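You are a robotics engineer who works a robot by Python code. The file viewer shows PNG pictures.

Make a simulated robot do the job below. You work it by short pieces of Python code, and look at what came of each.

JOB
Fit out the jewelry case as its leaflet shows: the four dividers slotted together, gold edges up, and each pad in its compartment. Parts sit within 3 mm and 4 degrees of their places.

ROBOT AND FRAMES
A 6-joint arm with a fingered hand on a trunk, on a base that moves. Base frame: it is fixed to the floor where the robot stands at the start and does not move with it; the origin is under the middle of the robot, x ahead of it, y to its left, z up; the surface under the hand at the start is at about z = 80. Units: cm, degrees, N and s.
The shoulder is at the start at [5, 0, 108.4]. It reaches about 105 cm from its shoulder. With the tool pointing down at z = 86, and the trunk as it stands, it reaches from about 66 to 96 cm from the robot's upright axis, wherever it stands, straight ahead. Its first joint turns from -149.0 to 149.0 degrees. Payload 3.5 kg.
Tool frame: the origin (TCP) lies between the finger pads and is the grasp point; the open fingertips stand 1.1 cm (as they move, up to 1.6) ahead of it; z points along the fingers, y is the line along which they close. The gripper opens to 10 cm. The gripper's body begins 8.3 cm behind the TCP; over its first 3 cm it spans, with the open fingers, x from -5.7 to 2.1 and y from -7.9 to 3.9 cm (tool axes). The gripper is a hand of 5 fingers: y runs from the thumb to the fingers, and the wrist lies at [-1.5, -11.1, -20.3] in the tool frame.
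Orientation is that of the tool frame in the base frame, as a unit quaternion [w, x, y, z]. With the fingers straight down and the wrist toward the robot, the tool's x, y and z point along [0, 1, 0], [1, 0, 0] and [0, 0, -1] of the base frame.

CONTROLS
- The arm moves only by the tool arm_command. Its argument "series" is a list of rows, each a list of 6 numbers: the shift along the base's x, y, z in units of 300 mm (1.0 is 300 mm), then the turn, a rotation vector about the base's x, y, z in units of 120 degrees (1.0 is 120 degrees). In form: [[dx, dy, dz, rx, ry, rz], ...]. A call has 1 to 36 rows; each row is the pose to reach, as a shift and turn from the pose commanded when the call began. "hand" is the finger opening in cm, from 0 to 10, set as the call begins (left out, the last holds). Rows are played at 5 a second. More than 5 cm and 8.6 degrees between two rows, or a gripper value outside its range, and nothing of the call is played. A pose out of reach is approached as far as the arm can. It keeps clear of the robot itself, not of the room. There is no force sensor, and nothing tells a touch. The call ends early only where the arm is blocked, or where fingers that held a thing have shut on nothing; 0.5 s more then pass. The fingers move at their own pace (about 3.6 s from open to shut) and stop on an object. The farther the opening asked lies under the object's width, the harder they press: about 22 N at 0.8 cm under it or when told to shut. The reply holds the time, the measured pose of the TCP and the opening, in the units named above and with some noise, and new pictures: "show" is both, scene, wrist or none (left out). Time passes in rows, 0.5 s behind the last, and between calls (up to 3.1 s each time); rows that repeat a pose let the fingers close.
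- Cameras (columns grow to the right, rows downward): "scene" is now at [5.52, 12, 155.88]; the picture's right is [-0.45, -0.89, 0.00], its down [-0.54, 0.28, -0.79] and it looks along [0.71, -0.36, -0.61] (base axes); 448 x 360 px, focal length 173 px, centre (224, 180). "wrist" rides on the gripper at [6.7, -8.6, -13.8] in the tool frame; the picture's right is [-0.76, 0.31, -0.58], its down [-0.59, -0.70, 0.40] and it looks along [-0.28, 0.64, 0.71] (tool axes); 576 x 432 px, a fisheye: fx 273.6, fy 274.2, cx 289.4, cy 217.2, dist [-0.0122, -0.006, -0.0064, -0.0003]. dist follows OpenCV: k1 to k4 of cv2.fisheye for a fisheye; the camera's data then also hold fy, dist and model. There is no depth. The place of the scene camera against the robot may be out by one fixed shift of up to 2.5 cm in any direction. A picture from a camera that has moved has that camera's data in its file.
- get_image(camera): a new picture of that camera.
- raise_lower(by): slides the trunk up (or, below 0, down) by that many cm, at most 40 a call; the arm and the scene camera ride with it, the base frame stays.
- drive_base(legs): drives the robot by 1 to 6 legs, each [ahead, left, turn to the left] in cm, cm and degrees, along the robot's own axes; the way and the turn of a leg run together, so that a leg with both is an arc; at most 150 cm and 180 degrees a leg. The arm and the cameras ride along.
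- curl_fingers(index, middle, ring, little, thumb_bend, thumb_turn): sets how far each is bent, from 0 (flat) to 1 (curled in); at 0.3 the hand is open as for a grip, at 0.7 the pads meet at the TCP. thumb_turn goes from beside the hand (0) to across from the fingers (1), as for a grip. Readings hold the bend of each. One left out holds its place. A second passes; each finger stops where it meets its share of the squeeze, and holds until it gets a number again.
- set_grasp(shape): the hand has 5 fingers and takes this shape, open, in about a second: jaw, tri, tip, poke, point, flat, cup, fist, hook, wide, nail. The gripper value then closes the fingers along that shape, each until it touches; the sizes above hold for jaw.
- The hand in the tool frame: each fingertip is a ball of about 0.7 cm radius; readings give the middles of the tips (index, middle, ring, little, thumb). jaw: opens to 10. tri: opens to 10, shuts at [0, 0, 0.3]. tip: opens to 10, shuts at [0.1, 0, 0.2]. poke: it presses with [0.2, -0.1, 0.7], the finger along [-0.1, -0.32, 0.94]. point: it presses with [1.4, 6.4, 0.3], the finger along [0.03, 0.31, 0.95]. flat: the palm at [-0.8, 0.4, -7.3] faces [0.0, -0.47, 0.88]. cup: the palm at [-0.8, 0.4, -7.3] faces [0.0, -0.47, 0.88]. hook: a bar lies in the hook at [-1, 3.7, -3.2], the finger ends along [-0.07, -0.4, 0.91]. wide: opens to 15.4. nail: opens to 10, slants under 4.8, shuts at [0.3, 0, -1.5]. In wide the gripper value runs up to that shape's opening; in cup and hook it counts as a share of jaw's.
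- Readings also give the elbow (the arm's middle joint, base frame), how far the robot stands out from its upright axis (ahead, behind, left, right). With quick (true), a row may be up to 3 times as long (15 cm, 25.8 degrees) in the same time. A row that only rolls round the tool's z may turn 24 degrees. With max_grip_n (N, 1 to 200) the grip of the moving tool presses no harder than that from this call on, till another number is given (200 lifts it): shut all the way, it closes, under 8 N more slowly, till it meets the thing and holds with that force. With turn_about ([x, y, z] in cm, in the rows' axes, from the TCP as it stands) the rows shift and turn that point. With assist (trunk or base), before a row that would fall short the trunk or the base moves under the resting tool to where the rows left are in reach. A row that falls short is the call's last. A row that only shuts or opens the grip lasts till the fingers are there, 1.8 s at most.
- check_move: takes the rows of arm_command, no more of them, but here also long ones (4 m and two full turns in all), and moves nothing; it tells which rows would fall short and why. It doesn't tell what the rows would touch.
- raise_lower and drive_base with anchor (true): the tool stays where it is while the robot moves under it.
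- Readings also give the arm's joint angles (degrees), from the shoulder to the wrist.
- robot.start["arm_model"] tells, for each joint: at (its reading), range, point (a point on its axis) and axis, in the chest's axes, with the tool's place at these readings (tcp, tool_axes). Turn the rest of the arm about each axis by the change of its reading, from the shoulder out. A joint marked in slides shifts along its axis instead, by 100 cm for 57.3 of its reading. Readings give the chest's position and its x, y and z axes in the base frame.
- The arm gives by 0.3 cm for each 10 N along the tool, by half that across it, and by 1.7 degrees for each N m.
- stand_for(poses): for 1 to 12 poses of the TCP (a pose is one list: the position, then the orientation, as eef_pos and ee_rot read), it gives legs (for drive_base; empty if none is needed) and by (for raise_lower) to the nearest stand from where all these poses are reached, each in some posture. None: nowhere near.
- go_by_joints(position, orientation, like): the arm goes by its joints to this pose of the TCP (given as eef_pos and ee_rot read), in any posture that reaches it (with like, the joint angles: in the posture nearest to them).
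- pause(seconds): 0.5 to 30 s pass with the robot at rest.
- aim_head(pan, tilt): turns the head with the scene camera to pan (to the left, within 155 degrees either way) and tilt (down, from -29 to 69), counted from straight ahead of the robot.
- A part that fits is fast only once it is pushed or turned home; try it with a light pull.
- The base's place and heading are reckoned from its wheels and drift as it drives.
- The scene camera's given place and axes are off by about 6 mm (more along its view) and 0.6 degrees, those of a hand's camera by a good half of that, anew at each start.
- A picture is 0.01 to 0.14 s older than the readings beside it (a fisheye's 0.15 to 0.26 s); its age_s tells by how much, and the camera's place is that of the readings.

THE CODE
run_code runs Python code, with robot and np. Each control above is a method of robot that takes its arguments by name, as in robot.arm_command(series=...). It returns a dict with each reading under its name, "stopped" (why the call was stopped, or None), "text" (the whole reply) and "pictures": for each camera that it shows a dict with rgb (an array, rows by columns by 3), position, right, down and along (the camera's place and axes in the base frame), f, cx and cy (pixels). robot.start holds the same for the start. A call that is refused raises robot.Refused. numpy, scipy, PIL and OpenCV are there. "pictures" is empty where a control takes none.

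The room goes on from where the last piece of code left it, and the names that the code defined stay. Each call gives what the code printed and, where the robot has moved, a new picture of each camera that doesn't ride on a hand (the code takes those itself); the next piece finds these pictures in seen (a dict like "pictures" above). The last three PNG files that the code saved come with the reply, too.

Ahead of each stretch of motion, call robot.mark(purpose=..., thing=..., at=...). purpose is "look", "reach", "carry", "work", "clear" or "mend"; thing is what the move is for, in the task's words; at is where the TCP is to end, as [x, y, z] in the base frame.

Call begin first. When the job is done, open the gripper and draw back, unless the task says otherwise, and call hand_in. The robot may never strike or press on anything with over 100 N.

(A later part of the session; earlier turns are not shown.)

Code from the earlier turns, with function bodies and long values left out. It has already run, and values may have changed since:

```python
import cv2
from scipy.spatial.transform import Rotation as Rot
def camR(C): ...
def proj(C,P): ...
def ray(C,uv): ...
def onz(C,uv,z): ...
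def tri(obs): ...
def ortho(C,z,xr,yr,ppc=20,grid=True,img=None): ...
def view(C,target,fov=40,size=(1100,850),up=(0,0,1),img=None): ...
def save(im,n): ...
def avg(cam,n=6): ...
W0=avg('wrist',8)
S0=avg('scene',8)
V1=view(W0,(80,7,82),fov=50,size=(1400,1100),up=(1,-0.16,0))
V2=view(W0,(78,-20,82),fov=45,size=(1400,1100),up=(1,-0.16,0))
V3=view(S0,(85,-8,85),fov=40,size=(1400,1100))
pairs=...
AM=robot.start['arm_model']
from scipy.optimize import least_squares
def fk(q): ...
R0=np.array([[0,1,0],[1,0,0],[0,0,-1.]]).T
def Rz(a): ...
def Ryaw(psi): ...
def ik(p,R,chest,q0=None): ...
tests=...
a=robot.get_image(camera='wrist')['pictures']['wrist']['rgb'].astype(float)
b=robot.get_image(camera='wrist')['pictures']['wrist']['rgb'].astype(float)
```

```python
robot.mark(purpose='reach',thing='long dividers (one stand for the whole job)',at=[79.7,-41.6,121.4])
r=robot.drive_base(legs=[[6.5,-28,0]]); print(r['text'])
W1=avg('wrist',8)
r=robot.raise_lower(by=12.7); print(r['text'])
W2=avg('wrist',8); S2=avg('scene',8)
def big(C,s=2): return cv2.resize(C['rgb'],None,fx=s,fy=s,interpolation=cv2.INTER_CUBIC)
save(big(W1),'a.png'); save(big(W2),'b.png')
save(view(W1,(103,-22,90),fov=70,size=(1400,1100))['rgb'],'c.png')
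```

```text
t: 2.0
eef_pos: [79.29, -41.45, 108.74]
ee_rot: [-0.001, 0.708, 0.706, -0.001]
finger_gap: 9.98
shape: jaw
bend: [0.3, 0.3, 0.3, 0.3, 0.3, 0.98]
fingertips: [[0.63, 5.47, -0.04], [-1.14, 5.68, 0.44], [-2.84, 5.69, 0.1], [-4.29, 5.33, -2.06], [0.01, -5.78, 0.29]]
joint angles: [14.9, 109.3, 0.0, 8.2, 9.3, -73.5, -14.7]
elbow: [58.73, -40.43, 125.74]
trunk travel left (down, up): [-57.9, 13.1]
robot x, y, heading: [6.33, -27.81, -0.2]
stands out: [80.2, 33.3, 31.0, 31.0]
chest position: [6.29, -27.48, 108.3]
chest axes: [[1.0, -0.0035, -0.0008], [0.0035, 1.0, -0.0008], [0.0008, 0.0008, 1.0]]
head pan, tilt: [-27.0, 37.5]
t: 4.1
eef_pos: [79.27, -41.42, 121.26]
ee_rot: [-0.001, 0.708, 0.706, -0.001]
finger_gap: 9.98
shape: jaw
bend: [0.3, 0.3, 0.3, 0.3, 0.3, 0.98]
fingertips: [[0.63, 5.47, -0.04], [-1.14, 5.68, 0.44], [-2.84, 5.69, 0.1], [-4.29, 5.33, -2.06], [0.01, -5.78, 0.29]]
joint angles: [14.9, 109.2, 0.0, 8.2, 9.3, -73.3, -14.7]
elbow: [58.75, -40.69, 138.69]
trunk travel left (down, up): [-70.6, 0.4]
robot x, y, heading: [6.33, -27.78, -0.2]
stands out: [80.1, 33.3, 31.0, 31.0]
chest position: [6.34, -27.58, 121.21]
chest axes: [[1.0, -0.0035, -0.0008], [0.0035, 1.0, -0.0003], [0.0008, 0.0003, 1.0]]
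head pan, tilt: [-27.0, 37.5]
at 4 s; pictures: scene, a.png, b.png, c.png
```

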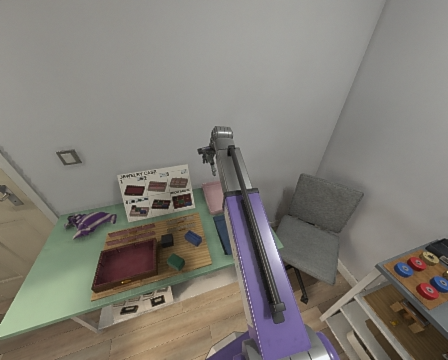

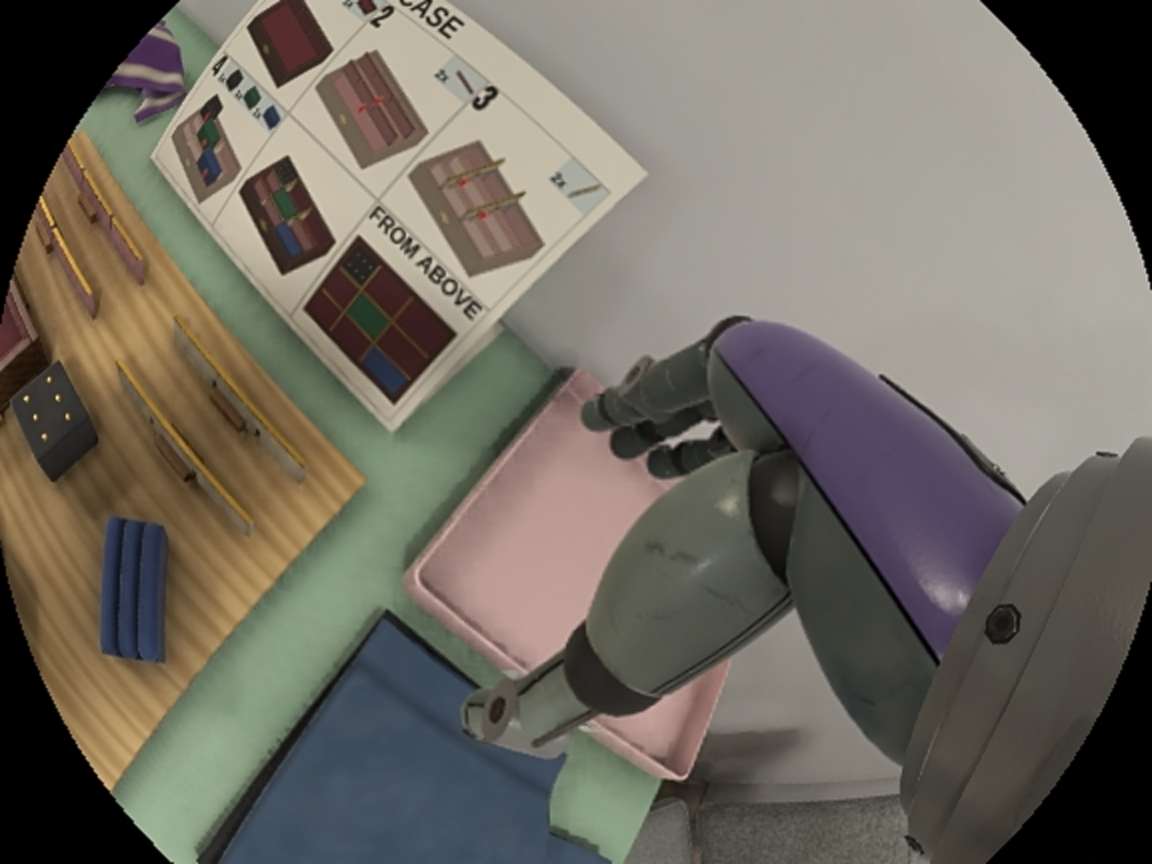

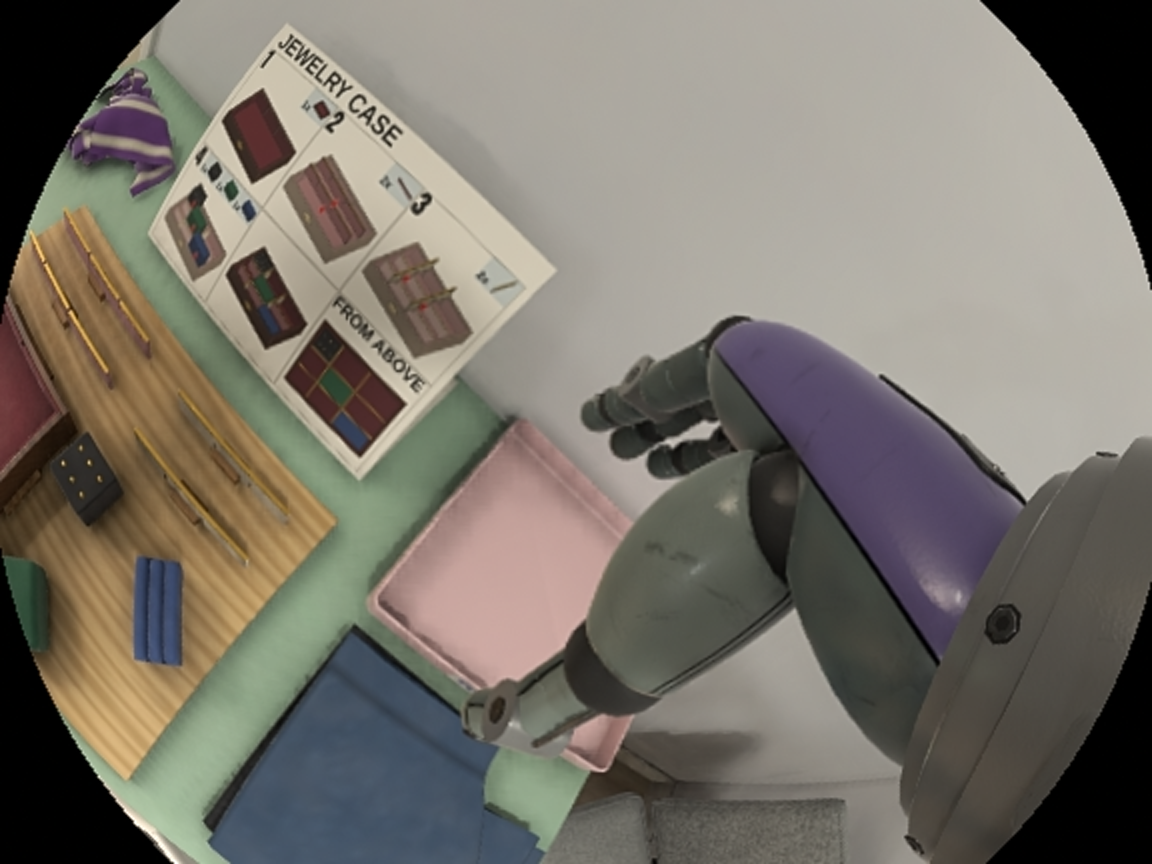

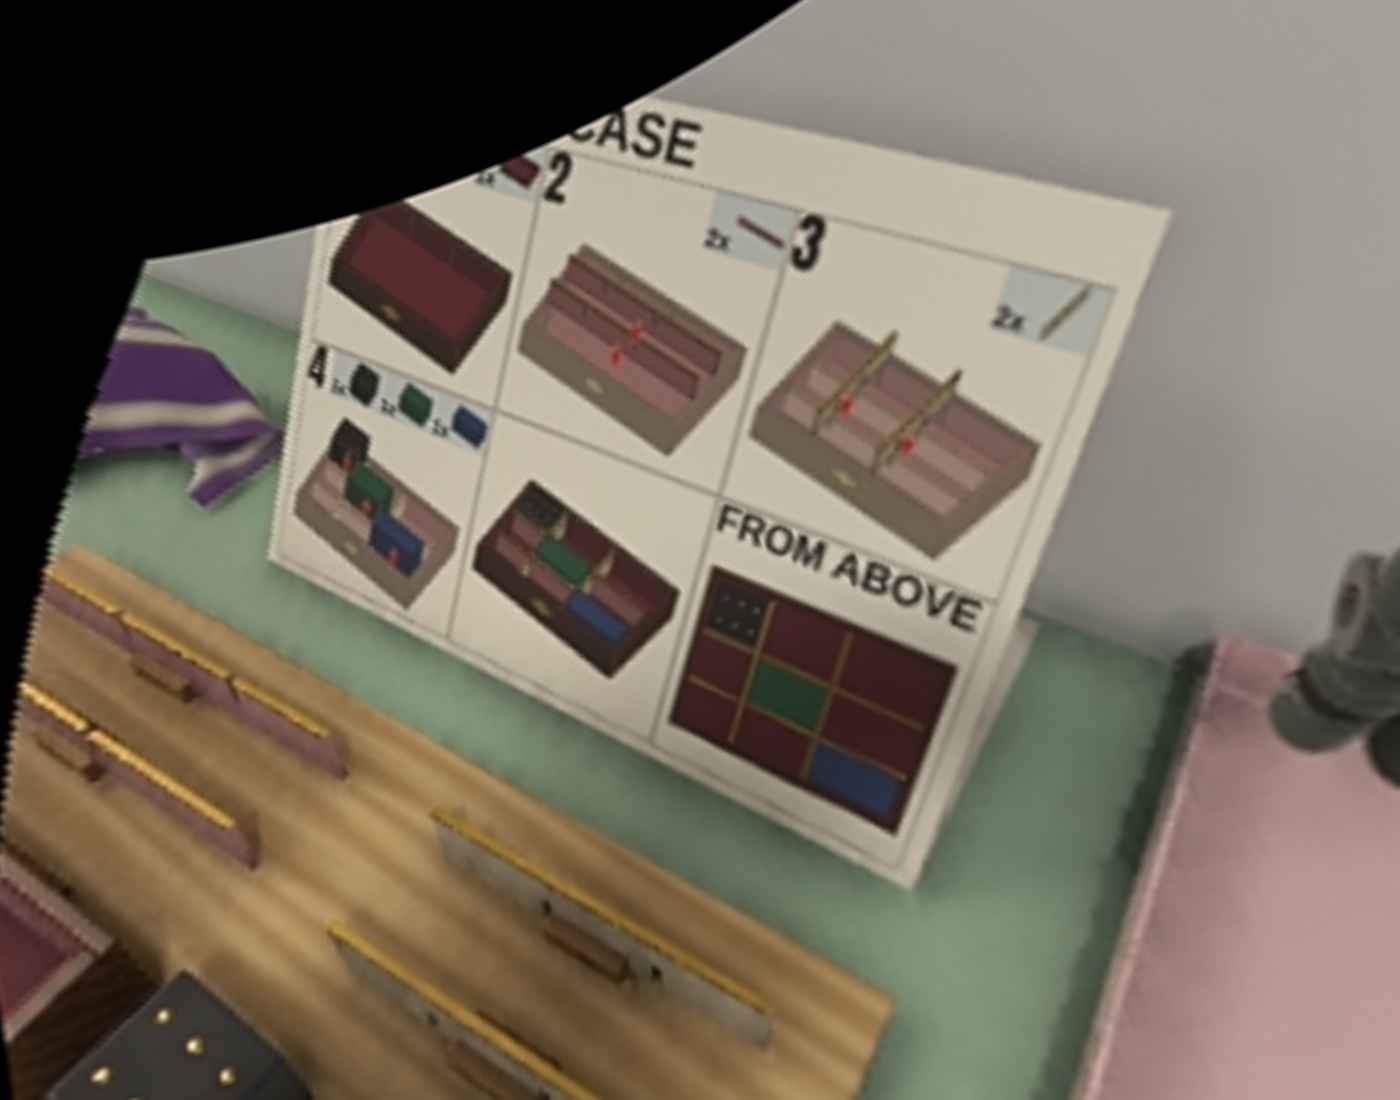

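```python
from scipy.interpolate import CubicSpline, PchipInterpolator
def q2R(q): return Rot.from_quat([q[1],q[2],q[3],q[0]]).as_matrix()
CMD={'p':np.array(r['eef_pos'],float),'R':q2R(r['ee_rot'])}
LAST={'r':r}
def play(poses,hand=None,check=False,**kw):
    rows=[list(np.r_[(p-CMD['p'])/30,np.degrees(Rot.from_matrix(R@CMD['R'].T).as_rotvec())/120]) for p,R in poses]
    rows=[[float(x) for x in row] for row in rows]
    if check: return robot.check_move(series=rows)
    if hand is not None: kw['hand']=hand
    r=robot.arm_command(series=rows,**kw)
    LAST['r']=r
    CMD['p'],CMD['R']=np.array(poses[-1][0],float),poses[-1][1]
    e=np.array(r['eef_pos'])-CMD['p']; er=np.degrees(Rot.from_matrix(q2R(r['ee_rot'])@CMD['R'].T).as_rotvec())
    print('t',r['t'],'rows',len(rows),'stopped',r['stopped'],'pos',r['eef_pos'],'err',e,er,'gap',r['finger_gap'],'q',r['joint angles'],'chest z',r['chest position'][2])
    return r
def path(way,step=3.5,dstep=7.0,ease=True,nmin=2):
    # smooth path through waypoints [(p,R)], starting at the commanded pose
    P=[CMD['p']]+[np.array(w[0],float) for w in way]; Rs=[CMD['R']]+[w[1] for w in way]
    seg=[max(np.linalg.norm(P[i+1]-P[i])/step,np.degrees(Rot.from_matrix(Rs[i+1]@Rs[i].T).magnitude())/dstep,1e-3) for i in range(len(way))]
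    T=np.r_[0,np.cumsum(seg)]; sp=PchipInterpolator(T,np.array(P))
    from scipy.spatial.transform import Slerp
    sl=Slerp(T,Rot.from_matrix(np.array(Rs)))
    n=max(nmin,int(np.ceil(T[-1]+(1.5 if ease else 0))))
    while True:
        v=np.ones(n)
        if ease and n>=4: v[0]=0.5;v[-1]=0.35;v[-2]=0.7
        ts=np.minimum(np.cumsum(v)/v.sum()*T[-1],T[-1])
        poses=[(sp(t),sl(t).as_matrix()) for t in ts]
        al=[(CMD['p'],CMD['R'])]+poses
        if all(np.linalg.norm(al[i+1][0]-al[i][0])<4.9 and np.degrees(Rot.from_matrix(al[i+1][1]@al[i][1].T).magnitude())<8.3 for i in range(n)): return poses
        n+=1
IM={}
def shot(name,n=8):
    C=avg('wrist',n); r=LAST['r']
    C['tp']=np.array(r['eef_pos'],float);C['tR']=q2R(r['ee_rot']);C['cp']=CMD['p'].copy();C['cR']=CMD['R'].copy();C['tips']=np.array(r['fingertips']);C['q']=r['joint angles'];C['name']=name
    IM[name]=C; return C
robot.mark(purpose='reach',thing='near long divider',at=[86.3,4.5,84])
r=robot.set_grasp(shape='tri'); print(r['fingertips'],r['bend'])
poses=path([((74,-1,101),Ryaw(-9))],step=4.2)
print(play(poses,check=True)['text'])
r=play(poses,hand=3.0); print(r['fingertips'],r['bend'])
W3=shot('W3'); save(big(W3),'a.png'); save(ortho(W3,85,(55,100),(-35,25),22),'b.png')
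```

```text
[[0.74, 5.49, 0.05], [-0.93, 5.65, 0.41], [-2.34, -1.5, -3.52], [-3.57, -1.31, -4.0], [0.01, -5.78, 0.29]] [0.31, 0.3, 0.9, 0.9, 0.29, 0.98]
every row is in reach
fingertips at the last pose, as now bent (base frame): [[79.5, -1.1, 101.2], [79.4, -2.9, 100.8], [72.0, -3.2, 104.7], [72.1, -4.3, 105.2], [68.2, -0.2, 100.9]]
t 8.8 rows 13 stopped None pos [73.86, -0.95, 101.27] err [-0.14  0.05  0.27] [-0.25 -0.06 -0.17] gap 3.06 q [-27.9, 90.4, 0.0, 5.7, -24.4, -61.5, 43.0] chest z 121.23
[[0.75, 2.17, 0.41], [-0.86, 2.18, 0.42], [-2.4, -1.71, -4.13], [-3.4, -1.63, -4.8], [0.02, -2.33, 0.28]] [0.58, 0.59, 0.94, 0.96, 0.57, 1.0]
at 9 s; pictures: scene, a.png, b.png
```

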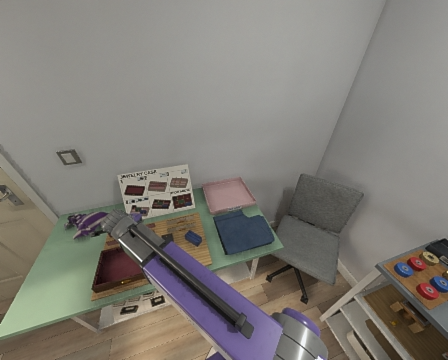

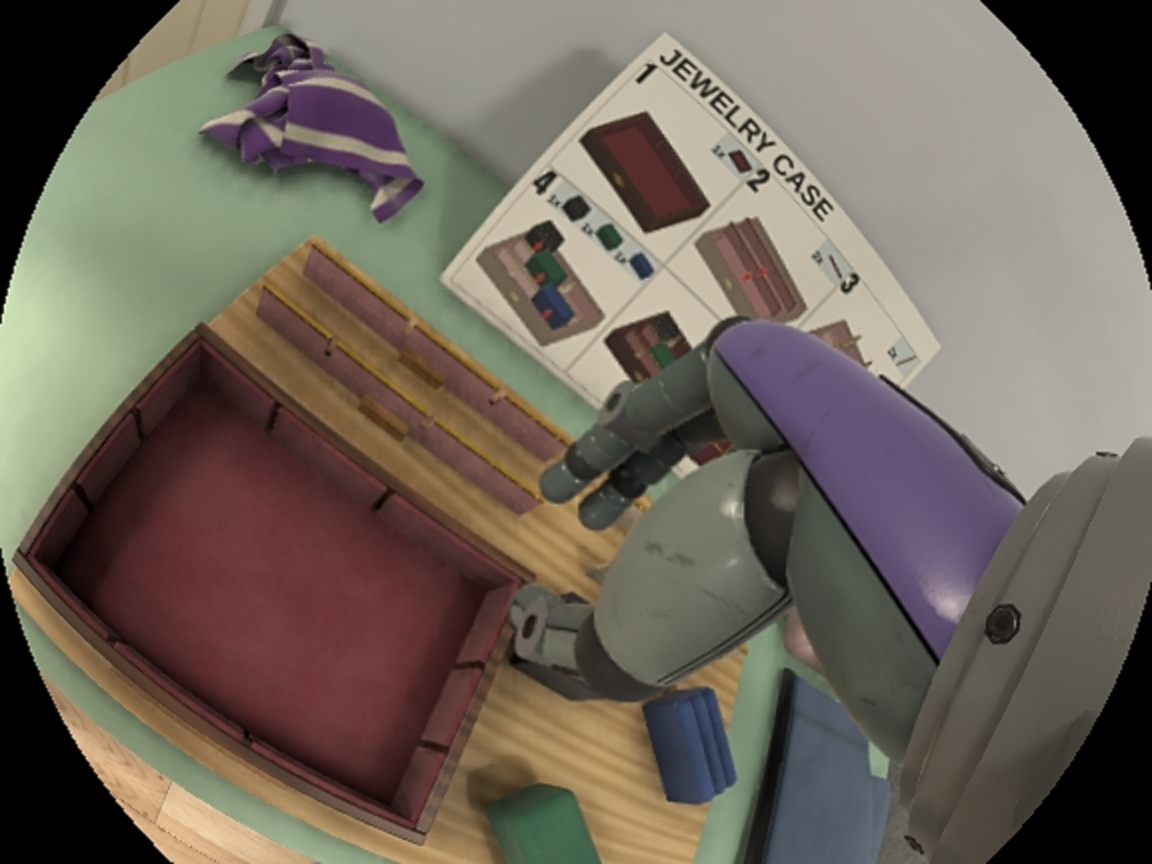

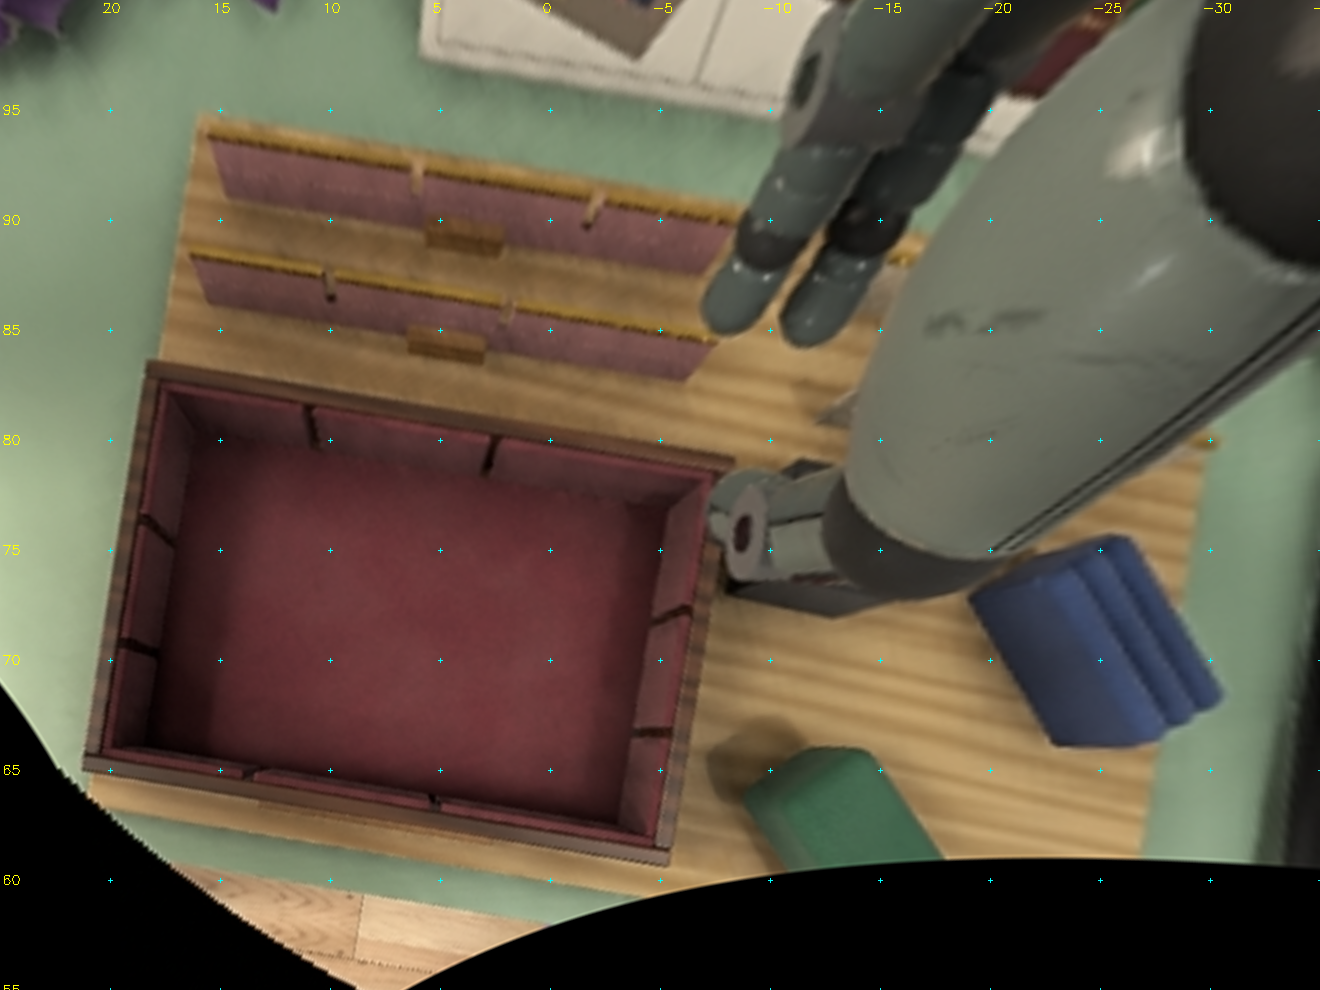

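```python
W3=shot('W3',16)
def gam(im,g=0.6): return (255*(im/255.)**g).astype(np.uint8)
g3=gam(W3['rgb'])
save(ortho(W3,85,(63,95),(6,22),40,img=g3),'a.png')
save(ortho(W3,85,(60,92),(-10,6),40,img=g3),'b.png')
save(ortho(W0,85,(58,96),(-12,22),34,img=gam(W0['rgb'])),'c.png')
print(W3['position'],W3['tR'].T@(W3['position']-W3['tp']),camR(W3)@W3['tR'])
```

```text
[ 66.39   7.05 115.02] [  6.65  -8.63 -13.79] [[-0.76  0.31 -0.58]
 [-0.59 -0.7   0.4 ]
 [-0.28  0.64  0.71]]
at 9 s; pictures: a.png, b.png, c.png
```

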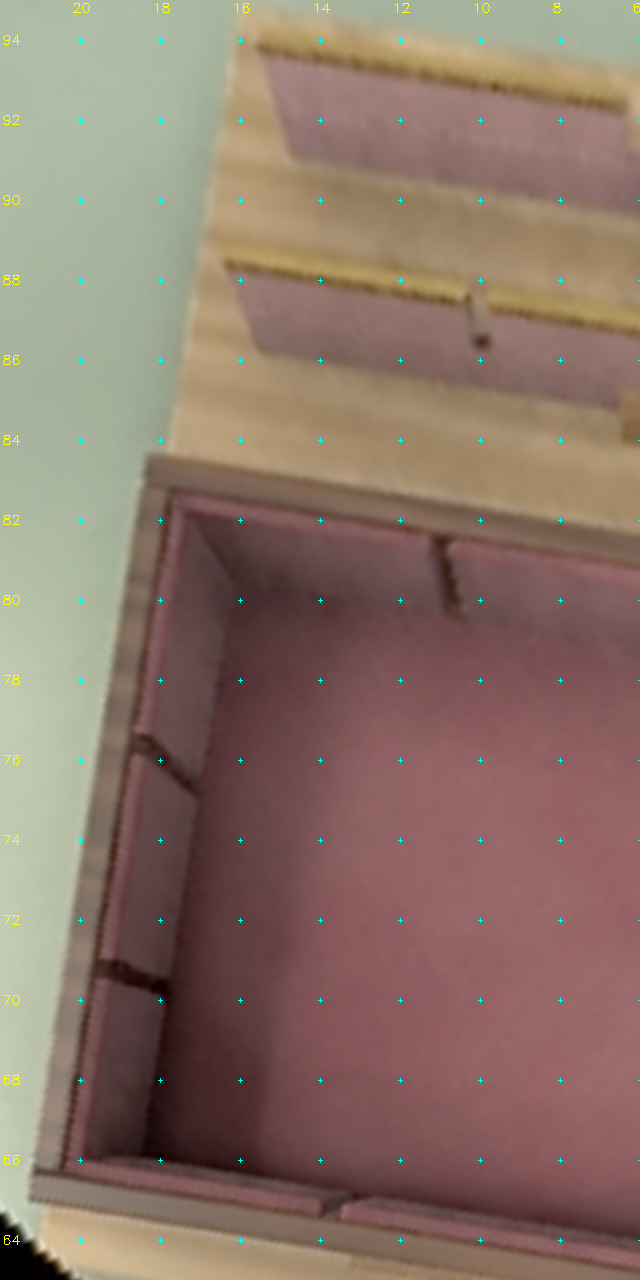

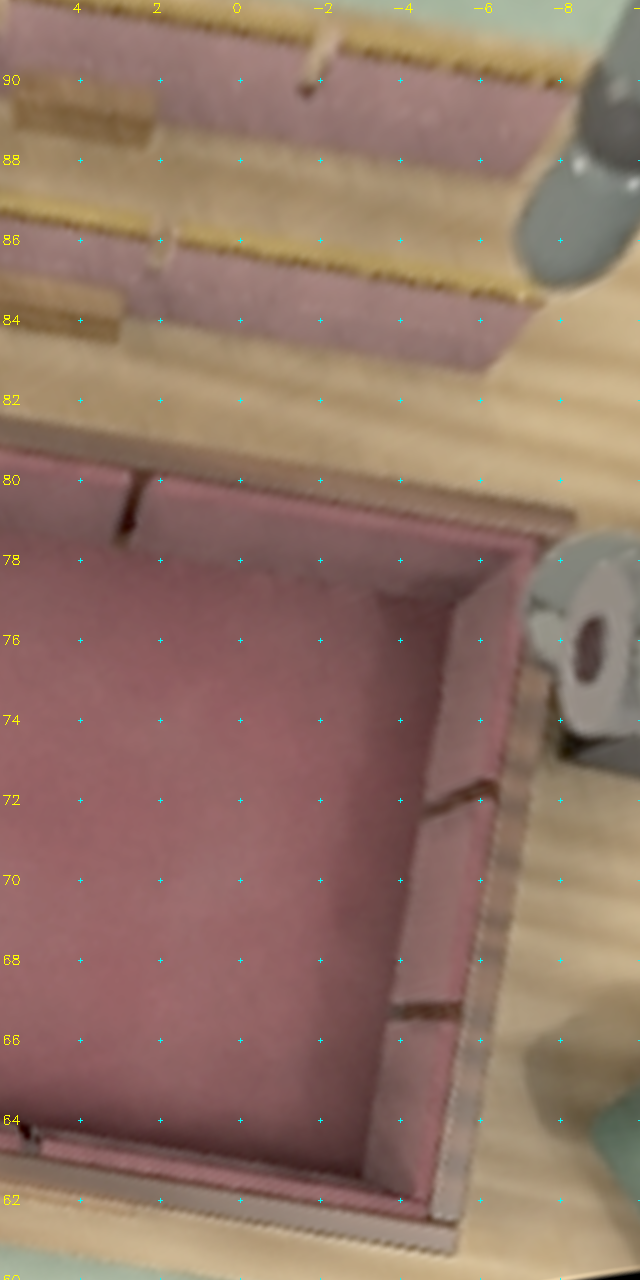

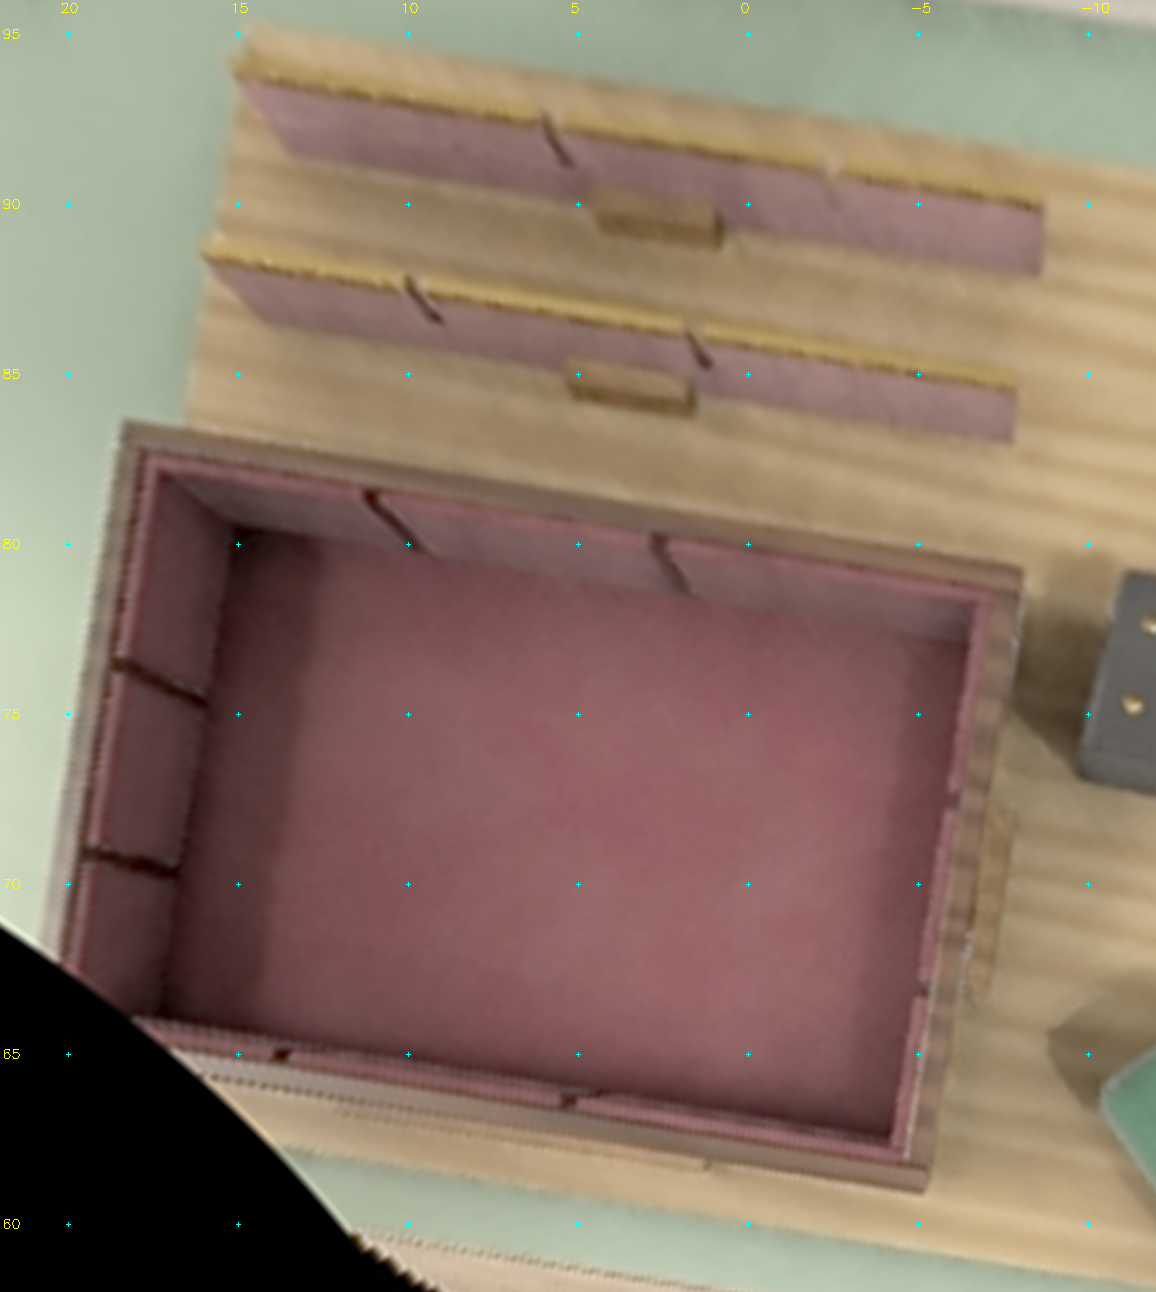

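```python
from scipy.ndimage import map_coordinates, gaussian_filter1d
PR={}; SG={}; P0={}
def addp(n,v,s): PR[n]=float(v);P0[n]=float(v);SG[n]=s
def addv(n,v,s):
    for i,k in enumerate(['x','y','z','a','b','c']): addp(n+'.'+k,v[i],s[i])
def getT(P,n):
    return np.array([P[n+'.x'],P[n+'.y'],P[n+'.z']]),Rot.from_euler('xyz',[P[n+'.a'],P[n+'.b'],P[n+'.c']],degrees=True).as_matrix()
MT=np.mean([C['tR'].T@(C['position']-C['tp']) for C in [W3]],0); MR=W3['tR'].T@camR(W3).T
MR=Rot.from_matrix(MR).as_matrix()
for n,C in [('W0',W0),('W1',W1),('W2',W2)]: C['name']=n; IM[n]=C
addv('mount',[0]*6,[.3]*3+[.35]*3)
def regim(n,sp=0.08,sr=0.12): addv(n,[0]*6,[sp]*3+[sr]*3)
regim('W0',0.3,0.25);P0['W0.z']=0;SG['W0.z']=0.1
for n in ['W1','W2','W3']: regim(n)
def toolT(P,n):
    C=IM[n]; Rc=Rot.from_matrix(camR(C).T).as_matrix(); Rt=Rc@MR.T; pt=C['position']-Rt@MT
    d,dR=getT(P,n); return pt+d,dR@Rt
def cam(P,n):
    C=dict(IM[n]); pt,Rt=toolT(P,n); m,mR=getT(P,'mount')
    Rc=Rt@mR@MR; C['position']=pt+Rt@(MT+m); C['right'],C['down'],C['along']=Rc.T
    C['f']=C['f']*(1+P['fs']);C['fy']=C['fy']*(1+P['fs']);C['cx']=C['cx']+P['dcx'];C['cy']=C['cy']+P['dcy']
    return C
addp('fs',0,0.002);addp('dcx',0,0.5);addp('dcy',0,0.5)
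# case frame: origin rim centre, x away, y left
addv('case',[72.1,6.4,85,0,0,-9.4],[1,1,1,0.1,0.1,2])
for k,v,s in [('ox',9.4,.5),('oy',13.45,.5),('wt',0.8,.1),('lt',0.37,.1),('ld',0.25,.2),('dep',4.0,.4),('gw',0.43,.1),('gx1',2.3,.4),('gx2',-3.35,.4),('gy1',6.15,.4),('gy2',-2.5,.4),('H',4.7,.4)]: addp(k,v,s)
for k,v,s in [('LL',12.4,.3),('LS',8.4,.3),('dh',3.8,.3),('dt',0.3,.05),('sw',0.43,.1),('gh',0.2,.1)]: addp(k,v,s)
addv('A',[87,4.5,84.3,0,0,-9.4],[1,1,1,0.1,1.5,2]);addv('B',[92.5,3.6,84.3,0,0,-9.4],[1,1,1,0.1,1.5,2])
addv('C',[82,-22,84.3,0,0,-9.4],[1,1,1,0.1,1.5,2]);addv('D',[87.8,-23,84.3,0,0,-9.4],[1,1,1,0.1,1.5,2])
def case_geo(P):
    ox,oy,wt,lt,ld,dep,gw=[P[k] for k in ['ox','oy','wt','lt','ld','dep','gw']]
    ix,iy=ox-wt,oy-wt;jx,jy=ix-lt,iy-lt;E=[];B=[]
    gx=[P['gx2'],P['gx1']];gy=[P['gy2'],P['gy1']]
    for s in (-1,1):
        E+=[('rimo',(s*ox,-oy,0),(s*ox,oy,0)),('rimo',(-ox,s*oy,0),(ox,s*oy,0))]
        E+=[('lino',(s*ix,-iy,-ld),(s*ix,iy,-ld)),('lino',(-ix,s*iy,-ld),(ix,s*iy,-ld))]
        B+=[((s*ix,-oy,-P['H']),(s*ox,oy,0)),((-ox,s*iy,-P['H']),(ox,s*oy,0))]
        for a,b in [(-jy,gy[0]-gw/2),(gy[0]+gw/2,gy[1]-gw/2),(gy[1]+gw/2,jy)]:
            E+=[('lini',(s*jx,a,-ld),(s*jx,b,-ld)),('floor',(s*jx,a,-dep),(s*jx,b,-dep))];B+=[((s*jx,a,-dep),(s*ix,b,-ld))]
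        for a,b in [(-jx,gx[0]-gw/2),(gx[0]+gw/2,gx[1]-gw/2),(gx[1]+gw/2,jx)]:
            E+=[('lini',(a,s*jy,-ld),(b,s*jy,-ld)),('floor',(a,s*jy,-dep),(b,s*jy,-dep))];B+=[((a,s*jy,-dep),(b,s*iy,-ld))]
        for t in (-1,1):
            for g in gx: E+=[('groove',(g+t*gw/2,s*jy,-ld),(g+t*gw/2,s*jy,-dep))]
            for g in gy: E+=[('groove',(s*jx,g+t*gw/2,-ld),(s*jx,g+t*gw/2,-dep))]
    return E,B
def div_geo(P,kind):
    # origin top middle, x normal, y along
    h,t,sw=P['dh'],P['dt']/2,P['sw']/2
    L=P['LL'] if kind in 'AB' else P['LS']
    sl=sorted({'A':[P['gy1'],P['gy2']],'B':[-P['gy1'],-P['gy2']],'C':[-P['gx1'],-P['gx2']],'D':[P['gx1'],P['gx2']]}[kind])
    segs=[(-L,sl[0]-sw),(sl[0]+sw,sl[1]-sw),(sl[1]+sw,L)];E=[];B=[]
    zs,zo=(0,-h) if kind in 'AB' else (-h,0)
    B+=[((-t,-L,zo),(t,L,-h/2))]+[((-t,a,zs),(t,b,-h/2)) for a,b in segs]
    for s in (-1,1):
        for a,b in segs:
            E+=[('dtop%+d'%s,(s*t,a,0),(s*t,b,0)),('dbot',(s*t,a,-h),(s*t,b,-h))]
        for e in (-1,1): E+=[('dend%+d%+d'%(s,e),(s*t,e*L,-0.2),(s*t,e*L,-h))]
        for y in sl:
            for e in (-1,1): E+=[('dslot',(s*t,y+e*sw,zs),(s*t,y+e*sw,-h/2))]
    return E,B
OBJ={}   # image name -> list of (pose name, kind, frame)
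def objT(P,n,o):
    p,R=getT(P,o[0])
    if o[2]=='tool':
        pt,Rt=toolT(P,n); Rt=Rt@R0.T; return pt+Rt@p,Rt@R
    if o[2]=='case':
        pt,Rt=getT(P,'case'); return pt+Rt@p,Rt@R
    return p,R
GEO={'case':case_geo}
for k in 'ABCD': GEO[k]=(lambda P,k=k:div_geo(P,k))
def edges(P,n):
    A=[];tags=[];BX=[]
    for o in OBJ[n]:
        E,B=GEO[o[1]](P);p,R=objT(P,n,o)
        A.append(np.array([[e[1],e[2]] for e in E],float)@R.T+p);tags+=[(o[0],e[0]) for e in E];BX.append((p,R,np.array(B,float)))
    return np.concatenate(A),tags,BX
def visible(c,pts,BX):
    vis=np.ones(len(pts),bool)
    for p,R,B in BX:
        o=(c-p)@R;d=(pts-c)@R;lo=B.min(1)+0.004;hi=B.max(1)-0.004
        t1=(lo[None]-o)/d[:,None];t2=(hi[None]-o)/d[:,None]
        tn=np.minimum(t1,t2).max(-1);tf=np.maximum(t1,t2).min(-1)
        vis&=~((tn<tf)&(tn<1)&(tf>0)).any(1)
    return vis
def overlay(n,box=None,s=3,g=0.7,P=None,meas=False,dots=0.25):
    P=P or PR;C=cam(P,n);A,tags,BX=edges(P,n)
    x0,y0,x1,y1=box or (0,0,576,432)
    im=cv2.resize(gam(C['rgb'],g)[y0:y1,x0:x1],None,fx=s,fy=s,interpolation=cv2.INTER_CUBIC)
    for (a,b),t in zip(A,tags):
        pts=a+np.linspace(0,1,int(np.linalg.norm(b-a)/dots)+2)[:,None]*(b-a)
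        uv=proj(C,pts[visible(C['position'],pts,BX)])
        for u,v in uv: cv2.circle(im,(int(round((u-x0+.5)*s-.5)),int(round((v-y0+.5)*s-.5))),1,(0,255,255) if t[0]=='case' else (0,255,0),-1)
    return im
base=[('case','case','w')]+[(k,k,'w') for k in 'ABCD']
for n in ['W0','W1','W2','W3']: OBJ[n]=list(base)
save(overlay('W3',(0,100,340,432),4),'a.png');save(overlay('W0',(0,90,320,370),4),'b.png');save(overlay('W1',(0,50,200,300),4),'c.png')
```

```text
at 9 s; pictures: a.png, b.png, c.png
```

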